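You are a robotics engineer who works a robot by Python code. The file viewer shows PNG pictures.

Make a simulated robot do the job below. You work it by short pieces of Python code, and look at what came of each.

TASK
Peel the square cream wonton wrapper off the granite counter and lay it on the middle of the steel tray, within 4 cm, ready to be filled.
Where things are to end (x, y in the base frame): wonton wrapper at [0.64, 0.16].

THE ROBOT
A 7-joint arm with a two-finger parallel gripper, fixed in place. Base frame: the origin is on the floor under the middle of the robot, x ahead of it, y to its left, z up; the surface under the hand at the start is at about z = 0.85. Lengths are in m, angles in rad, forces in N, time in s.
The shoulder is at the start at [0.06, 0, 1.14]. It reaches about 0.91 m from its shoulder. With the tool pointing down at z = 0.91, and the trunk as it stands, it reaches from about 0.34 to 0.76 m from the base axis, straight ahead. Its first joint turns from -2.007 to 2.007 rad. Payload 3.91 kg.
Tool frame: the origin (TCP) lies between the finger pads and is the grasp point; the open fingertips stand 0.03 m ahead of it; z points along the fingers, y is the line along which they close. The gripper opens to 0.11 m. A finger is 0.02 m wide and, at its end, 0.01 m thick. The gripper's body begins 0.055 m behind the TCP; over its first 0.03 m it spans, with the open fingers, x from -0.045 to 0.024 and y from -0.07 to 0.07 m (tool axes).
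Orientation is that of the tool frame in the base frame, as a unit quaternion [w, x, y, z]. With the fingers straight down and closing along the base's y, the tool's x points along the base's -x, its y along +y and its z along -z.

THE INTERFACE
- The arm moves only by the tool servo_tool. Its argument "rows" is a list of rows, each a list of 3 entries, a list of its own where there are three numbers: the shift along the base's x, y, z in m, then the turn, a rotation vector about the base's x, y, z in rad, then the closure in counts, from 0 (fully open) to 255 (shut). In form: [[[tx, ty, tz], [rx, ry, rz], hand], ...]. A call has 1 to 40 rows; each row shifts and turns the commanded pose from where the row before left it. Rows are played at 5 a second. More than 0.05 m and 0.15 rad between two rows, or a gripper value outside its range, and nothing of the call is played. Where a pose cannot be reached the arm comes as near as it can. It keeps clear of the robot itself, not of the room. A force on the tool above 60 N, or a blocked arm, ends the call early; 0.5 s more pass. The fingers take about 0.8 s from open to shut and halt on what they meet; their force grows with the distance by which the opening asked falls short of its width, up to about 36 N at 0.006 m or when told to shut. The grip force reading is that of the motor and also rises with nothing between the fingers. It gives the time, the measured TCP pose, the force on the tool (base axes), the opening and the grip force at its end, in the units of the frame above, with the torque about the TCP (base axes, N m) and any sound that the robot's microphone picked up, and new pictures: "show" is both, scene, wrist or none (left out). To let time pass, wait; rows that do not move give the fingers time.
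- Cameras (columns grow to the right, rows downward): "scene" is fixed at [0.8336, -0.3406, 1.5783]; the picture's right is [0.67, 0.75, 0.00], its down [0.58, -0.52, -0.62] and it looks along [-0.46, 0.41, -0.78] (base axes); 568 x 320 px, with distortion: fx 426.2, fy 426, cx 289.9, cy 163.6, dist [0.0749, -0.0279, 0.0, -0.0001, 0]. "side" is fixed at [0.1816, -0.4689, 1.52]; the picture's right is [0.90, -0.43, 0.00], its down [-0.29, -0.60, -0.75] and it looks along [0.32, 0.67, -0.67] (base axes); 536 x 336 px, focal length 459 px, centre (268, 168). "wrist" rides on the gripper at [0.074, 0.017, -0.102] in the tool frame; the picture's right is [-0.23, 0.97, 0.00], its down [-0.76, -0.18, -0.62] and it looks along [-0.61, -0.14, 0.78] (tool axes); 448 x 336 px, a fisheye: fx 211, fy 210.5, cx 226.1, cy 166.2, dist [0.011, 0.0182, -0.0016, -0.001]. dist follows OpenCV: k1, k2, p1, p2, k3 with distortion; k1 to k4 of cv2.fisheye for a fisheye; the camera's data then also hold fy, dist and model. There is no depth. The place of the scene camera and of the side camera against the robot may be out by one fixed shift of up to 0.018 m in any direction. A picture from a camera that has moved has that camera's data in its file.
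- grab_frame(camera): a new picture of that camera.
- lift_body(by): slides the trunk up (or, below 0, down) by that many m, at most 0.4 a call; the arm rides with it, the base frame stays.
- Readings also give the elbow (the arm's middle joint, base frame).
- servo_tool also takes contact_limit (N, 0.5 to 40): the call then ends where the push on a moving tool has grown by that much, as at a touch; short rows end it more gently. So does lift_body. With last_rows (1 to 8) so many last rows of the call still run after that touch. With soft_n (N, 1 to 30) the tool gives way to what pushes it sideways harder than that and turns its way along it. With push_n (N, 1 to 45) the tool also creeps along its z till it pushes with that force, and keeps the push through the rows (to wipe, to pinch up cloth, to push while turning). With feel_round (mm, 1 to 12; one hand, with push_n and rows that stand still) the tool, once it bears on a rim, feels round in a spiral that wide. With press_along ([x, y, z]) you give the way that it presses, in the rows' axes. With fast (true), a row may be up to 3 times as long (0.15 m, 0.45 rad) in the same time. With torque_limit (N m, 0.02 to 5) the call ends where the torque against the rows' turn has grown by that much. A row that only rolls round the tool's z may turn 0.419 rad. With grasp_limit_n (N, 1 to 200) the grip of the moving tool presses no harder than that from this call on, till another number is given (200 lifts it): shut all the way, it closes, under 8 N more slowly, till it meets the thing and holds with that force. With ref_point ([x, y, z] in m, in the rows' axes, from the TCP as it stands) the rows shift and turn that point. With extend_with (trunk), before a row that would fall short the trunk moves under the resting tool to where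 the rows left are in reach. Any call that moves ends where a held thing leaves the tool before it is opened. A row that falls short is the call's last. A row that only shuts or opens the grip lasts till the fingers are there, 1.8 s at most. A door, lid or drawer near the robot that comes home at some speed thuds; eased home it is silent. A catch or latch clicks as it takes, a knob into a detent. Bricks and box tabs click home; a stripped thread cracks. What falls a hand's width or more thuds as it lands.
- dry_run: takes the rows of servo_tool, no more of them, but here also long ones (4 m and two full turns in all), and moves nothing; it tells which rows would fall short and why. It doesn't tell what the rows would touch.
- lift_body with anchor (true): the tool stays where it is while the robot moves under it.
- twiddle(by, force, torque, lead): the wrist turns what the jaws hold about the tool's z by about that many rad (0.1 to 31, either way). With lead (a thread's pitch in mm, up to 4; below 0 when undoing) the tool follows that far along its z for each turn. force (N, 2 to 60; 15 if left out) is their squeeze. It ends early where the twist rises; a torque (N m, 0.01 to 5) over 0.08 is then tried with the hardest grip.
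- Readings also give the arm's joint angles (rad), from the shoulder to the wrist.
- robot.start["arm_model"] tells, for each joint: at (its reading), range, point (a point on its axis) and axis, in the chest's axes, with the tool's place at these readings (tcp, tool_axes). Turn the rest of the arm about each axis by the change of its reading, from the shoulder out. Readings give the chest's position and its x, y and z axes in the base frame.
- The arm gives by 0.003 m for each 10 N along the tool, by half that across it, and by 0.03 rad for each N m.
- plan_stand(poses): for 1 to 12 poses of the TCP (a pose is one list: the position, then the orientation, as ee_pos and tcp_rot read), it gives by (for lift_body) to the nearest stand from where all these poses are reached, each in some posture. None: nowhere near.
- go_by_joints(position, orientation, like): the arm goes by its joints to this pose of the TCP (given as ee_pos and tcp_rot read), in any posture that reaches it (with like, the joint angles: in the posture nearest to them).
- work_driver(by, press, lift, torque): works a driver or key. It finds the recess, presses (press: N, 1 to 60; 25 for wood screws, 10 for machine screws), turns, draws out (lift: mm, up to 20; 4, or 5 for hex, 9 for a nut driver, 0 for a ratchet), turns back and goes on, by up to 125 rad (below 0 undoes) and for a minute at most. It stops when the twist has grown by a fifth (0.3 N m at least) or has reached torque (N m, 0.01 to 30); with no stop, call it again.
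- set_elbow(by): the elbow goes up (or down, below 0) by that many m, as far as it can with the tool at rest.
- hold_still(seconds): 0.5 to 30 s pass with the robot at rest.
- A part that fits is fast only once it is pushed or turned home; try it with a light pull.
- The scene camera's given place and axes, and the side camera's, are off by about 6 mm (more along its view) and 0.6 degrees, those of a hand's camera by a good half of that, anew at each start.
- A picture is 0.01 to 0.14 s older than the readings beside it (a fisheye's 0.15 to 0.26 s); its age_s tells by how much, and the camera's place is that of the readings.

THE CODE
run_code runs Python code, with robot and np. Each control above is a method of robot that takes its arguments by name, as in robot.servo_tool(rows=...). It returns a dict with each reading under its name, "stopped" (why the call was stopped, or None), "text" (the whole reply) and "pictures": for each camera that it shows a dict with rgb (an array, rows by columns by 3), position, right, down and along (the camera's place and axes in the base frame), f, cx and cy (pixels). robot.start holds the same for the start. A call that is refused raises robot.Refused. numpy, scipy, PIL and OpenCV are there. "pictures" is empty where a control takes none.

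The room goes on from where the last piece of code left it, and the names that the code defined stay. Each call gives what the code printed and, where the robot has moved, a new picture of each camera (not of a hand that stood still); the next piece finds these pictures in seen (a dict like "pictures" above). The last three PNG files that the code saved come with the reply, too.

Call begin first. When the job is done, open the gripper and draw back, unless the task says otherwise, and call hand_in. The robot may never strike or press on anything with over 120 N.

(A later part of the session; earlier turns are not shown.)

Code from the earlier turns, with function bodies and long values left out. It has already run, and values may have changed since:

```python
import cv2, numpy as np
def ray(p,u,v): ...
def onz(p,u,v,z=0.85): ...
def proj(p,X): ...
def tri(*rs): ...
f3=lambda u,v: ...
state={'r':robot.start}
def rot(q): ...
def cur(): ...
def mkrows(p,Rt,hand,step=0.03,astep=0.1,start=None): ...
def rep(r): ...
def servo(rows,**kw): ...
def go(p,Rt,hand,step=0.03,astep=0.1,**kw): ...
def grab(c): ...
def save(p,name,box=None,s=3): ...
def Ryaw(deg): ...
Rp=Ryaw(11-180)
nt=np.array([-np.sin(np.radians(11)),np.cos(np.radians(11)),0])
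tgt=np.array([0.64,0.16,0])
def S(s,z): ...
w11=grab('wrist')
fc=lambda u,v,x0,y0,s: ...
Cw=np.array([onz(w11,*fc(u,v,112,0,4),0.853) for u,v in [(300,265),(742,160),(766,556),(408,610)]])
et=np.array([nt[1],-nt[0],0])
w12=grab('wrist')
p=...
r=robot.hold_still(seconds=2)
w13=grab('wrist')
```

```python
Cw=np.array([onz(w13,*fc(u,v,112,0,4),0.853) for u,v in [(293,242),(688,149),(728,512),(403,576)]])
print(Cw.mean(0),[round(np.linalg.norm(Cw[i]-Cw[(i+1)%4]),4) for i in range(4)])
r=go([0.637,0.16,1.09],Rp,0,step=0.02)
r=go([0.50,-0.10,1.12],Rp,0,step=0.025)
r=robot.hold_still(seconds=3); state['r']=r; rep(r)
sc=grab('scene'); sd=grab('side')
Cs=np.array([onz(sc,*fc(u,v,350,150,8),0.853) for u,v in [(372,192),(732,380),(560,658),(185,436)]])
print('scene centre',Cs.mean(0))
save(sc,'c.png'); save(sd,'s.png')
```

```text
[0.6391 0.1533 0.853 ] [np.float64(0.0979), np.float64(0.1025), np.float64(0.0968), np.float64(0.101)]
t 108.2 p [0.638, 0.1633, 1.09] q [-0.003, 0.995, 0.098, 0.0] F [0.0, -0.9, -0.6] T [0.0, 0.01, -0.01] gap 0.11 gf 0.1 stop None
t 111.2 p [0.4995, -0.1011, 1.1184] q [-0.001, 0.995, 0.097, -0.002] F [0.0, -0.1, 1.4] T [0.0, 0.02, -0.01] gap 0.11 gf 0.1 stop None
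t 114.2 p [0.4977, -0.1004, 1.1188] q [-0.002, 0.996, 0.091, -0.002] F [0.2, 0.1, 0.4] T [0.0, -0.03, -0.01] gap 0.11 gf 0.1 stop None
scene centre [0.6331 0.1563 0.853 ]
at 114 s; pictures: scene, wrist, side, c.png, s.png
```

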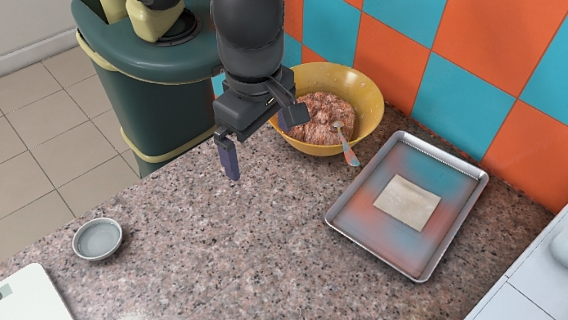

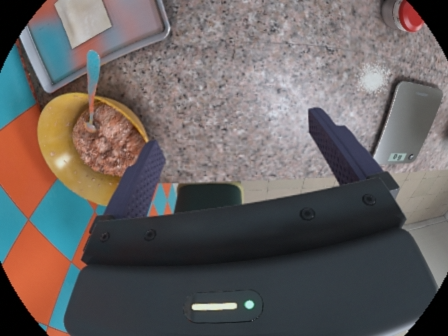

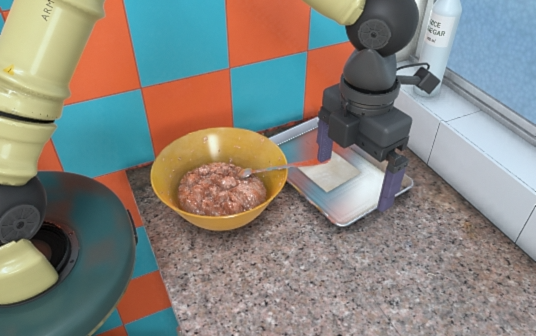

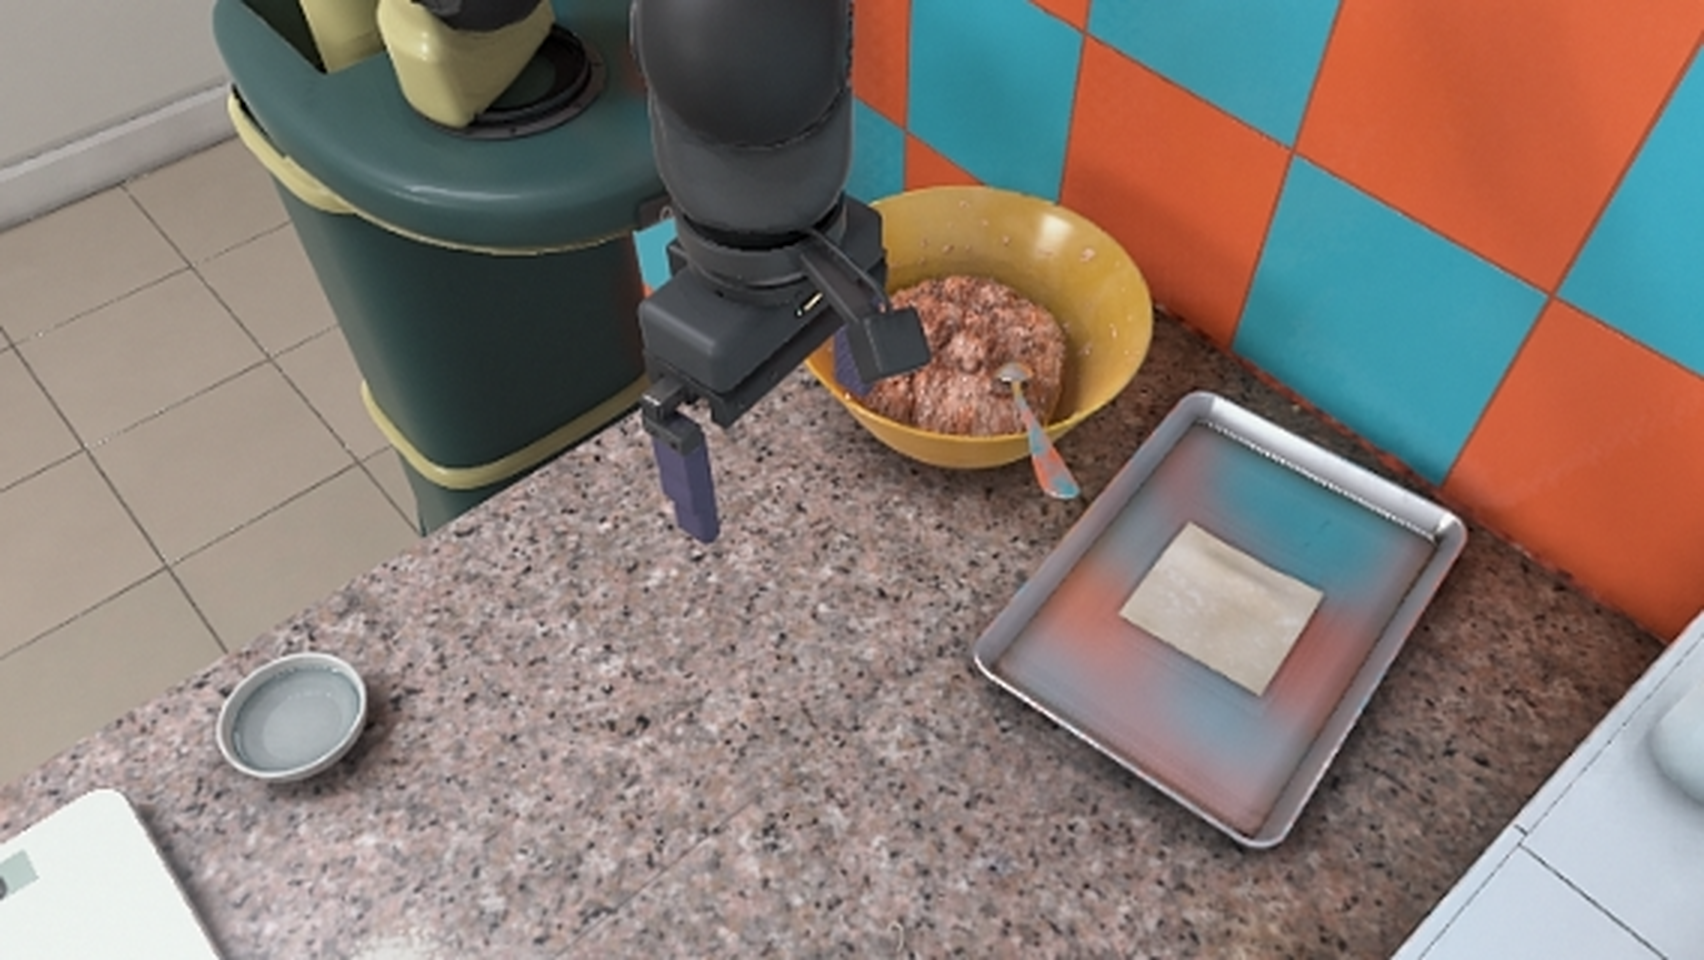

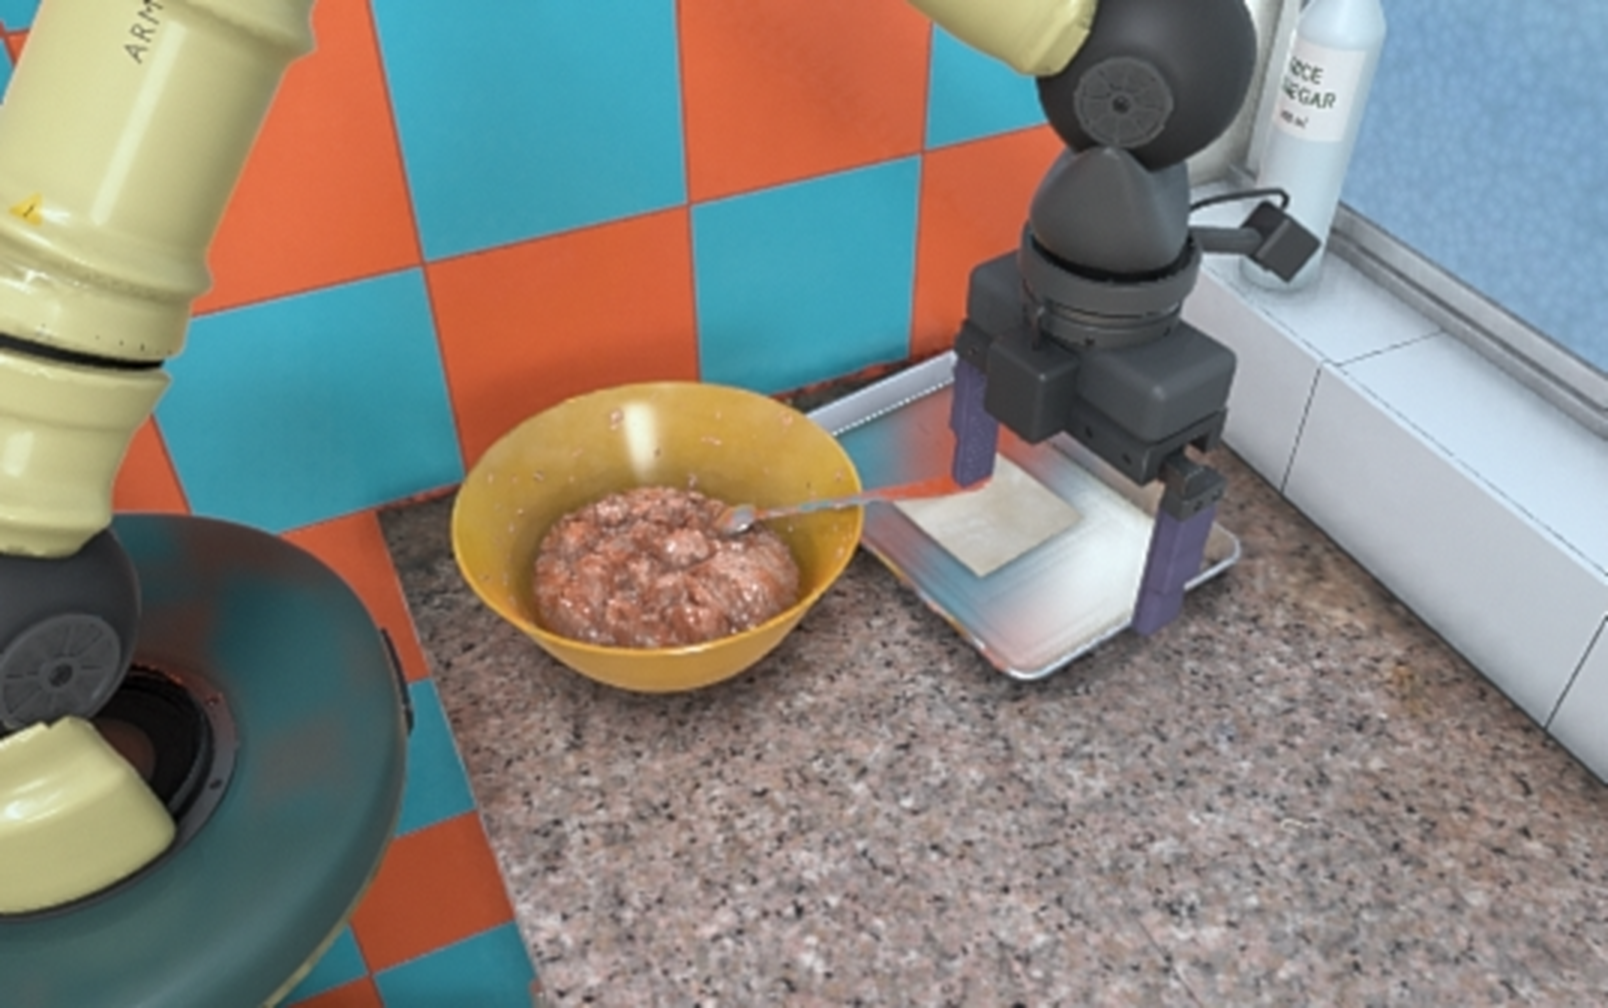

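Request:
hand_in()

```text
Handed in.
```

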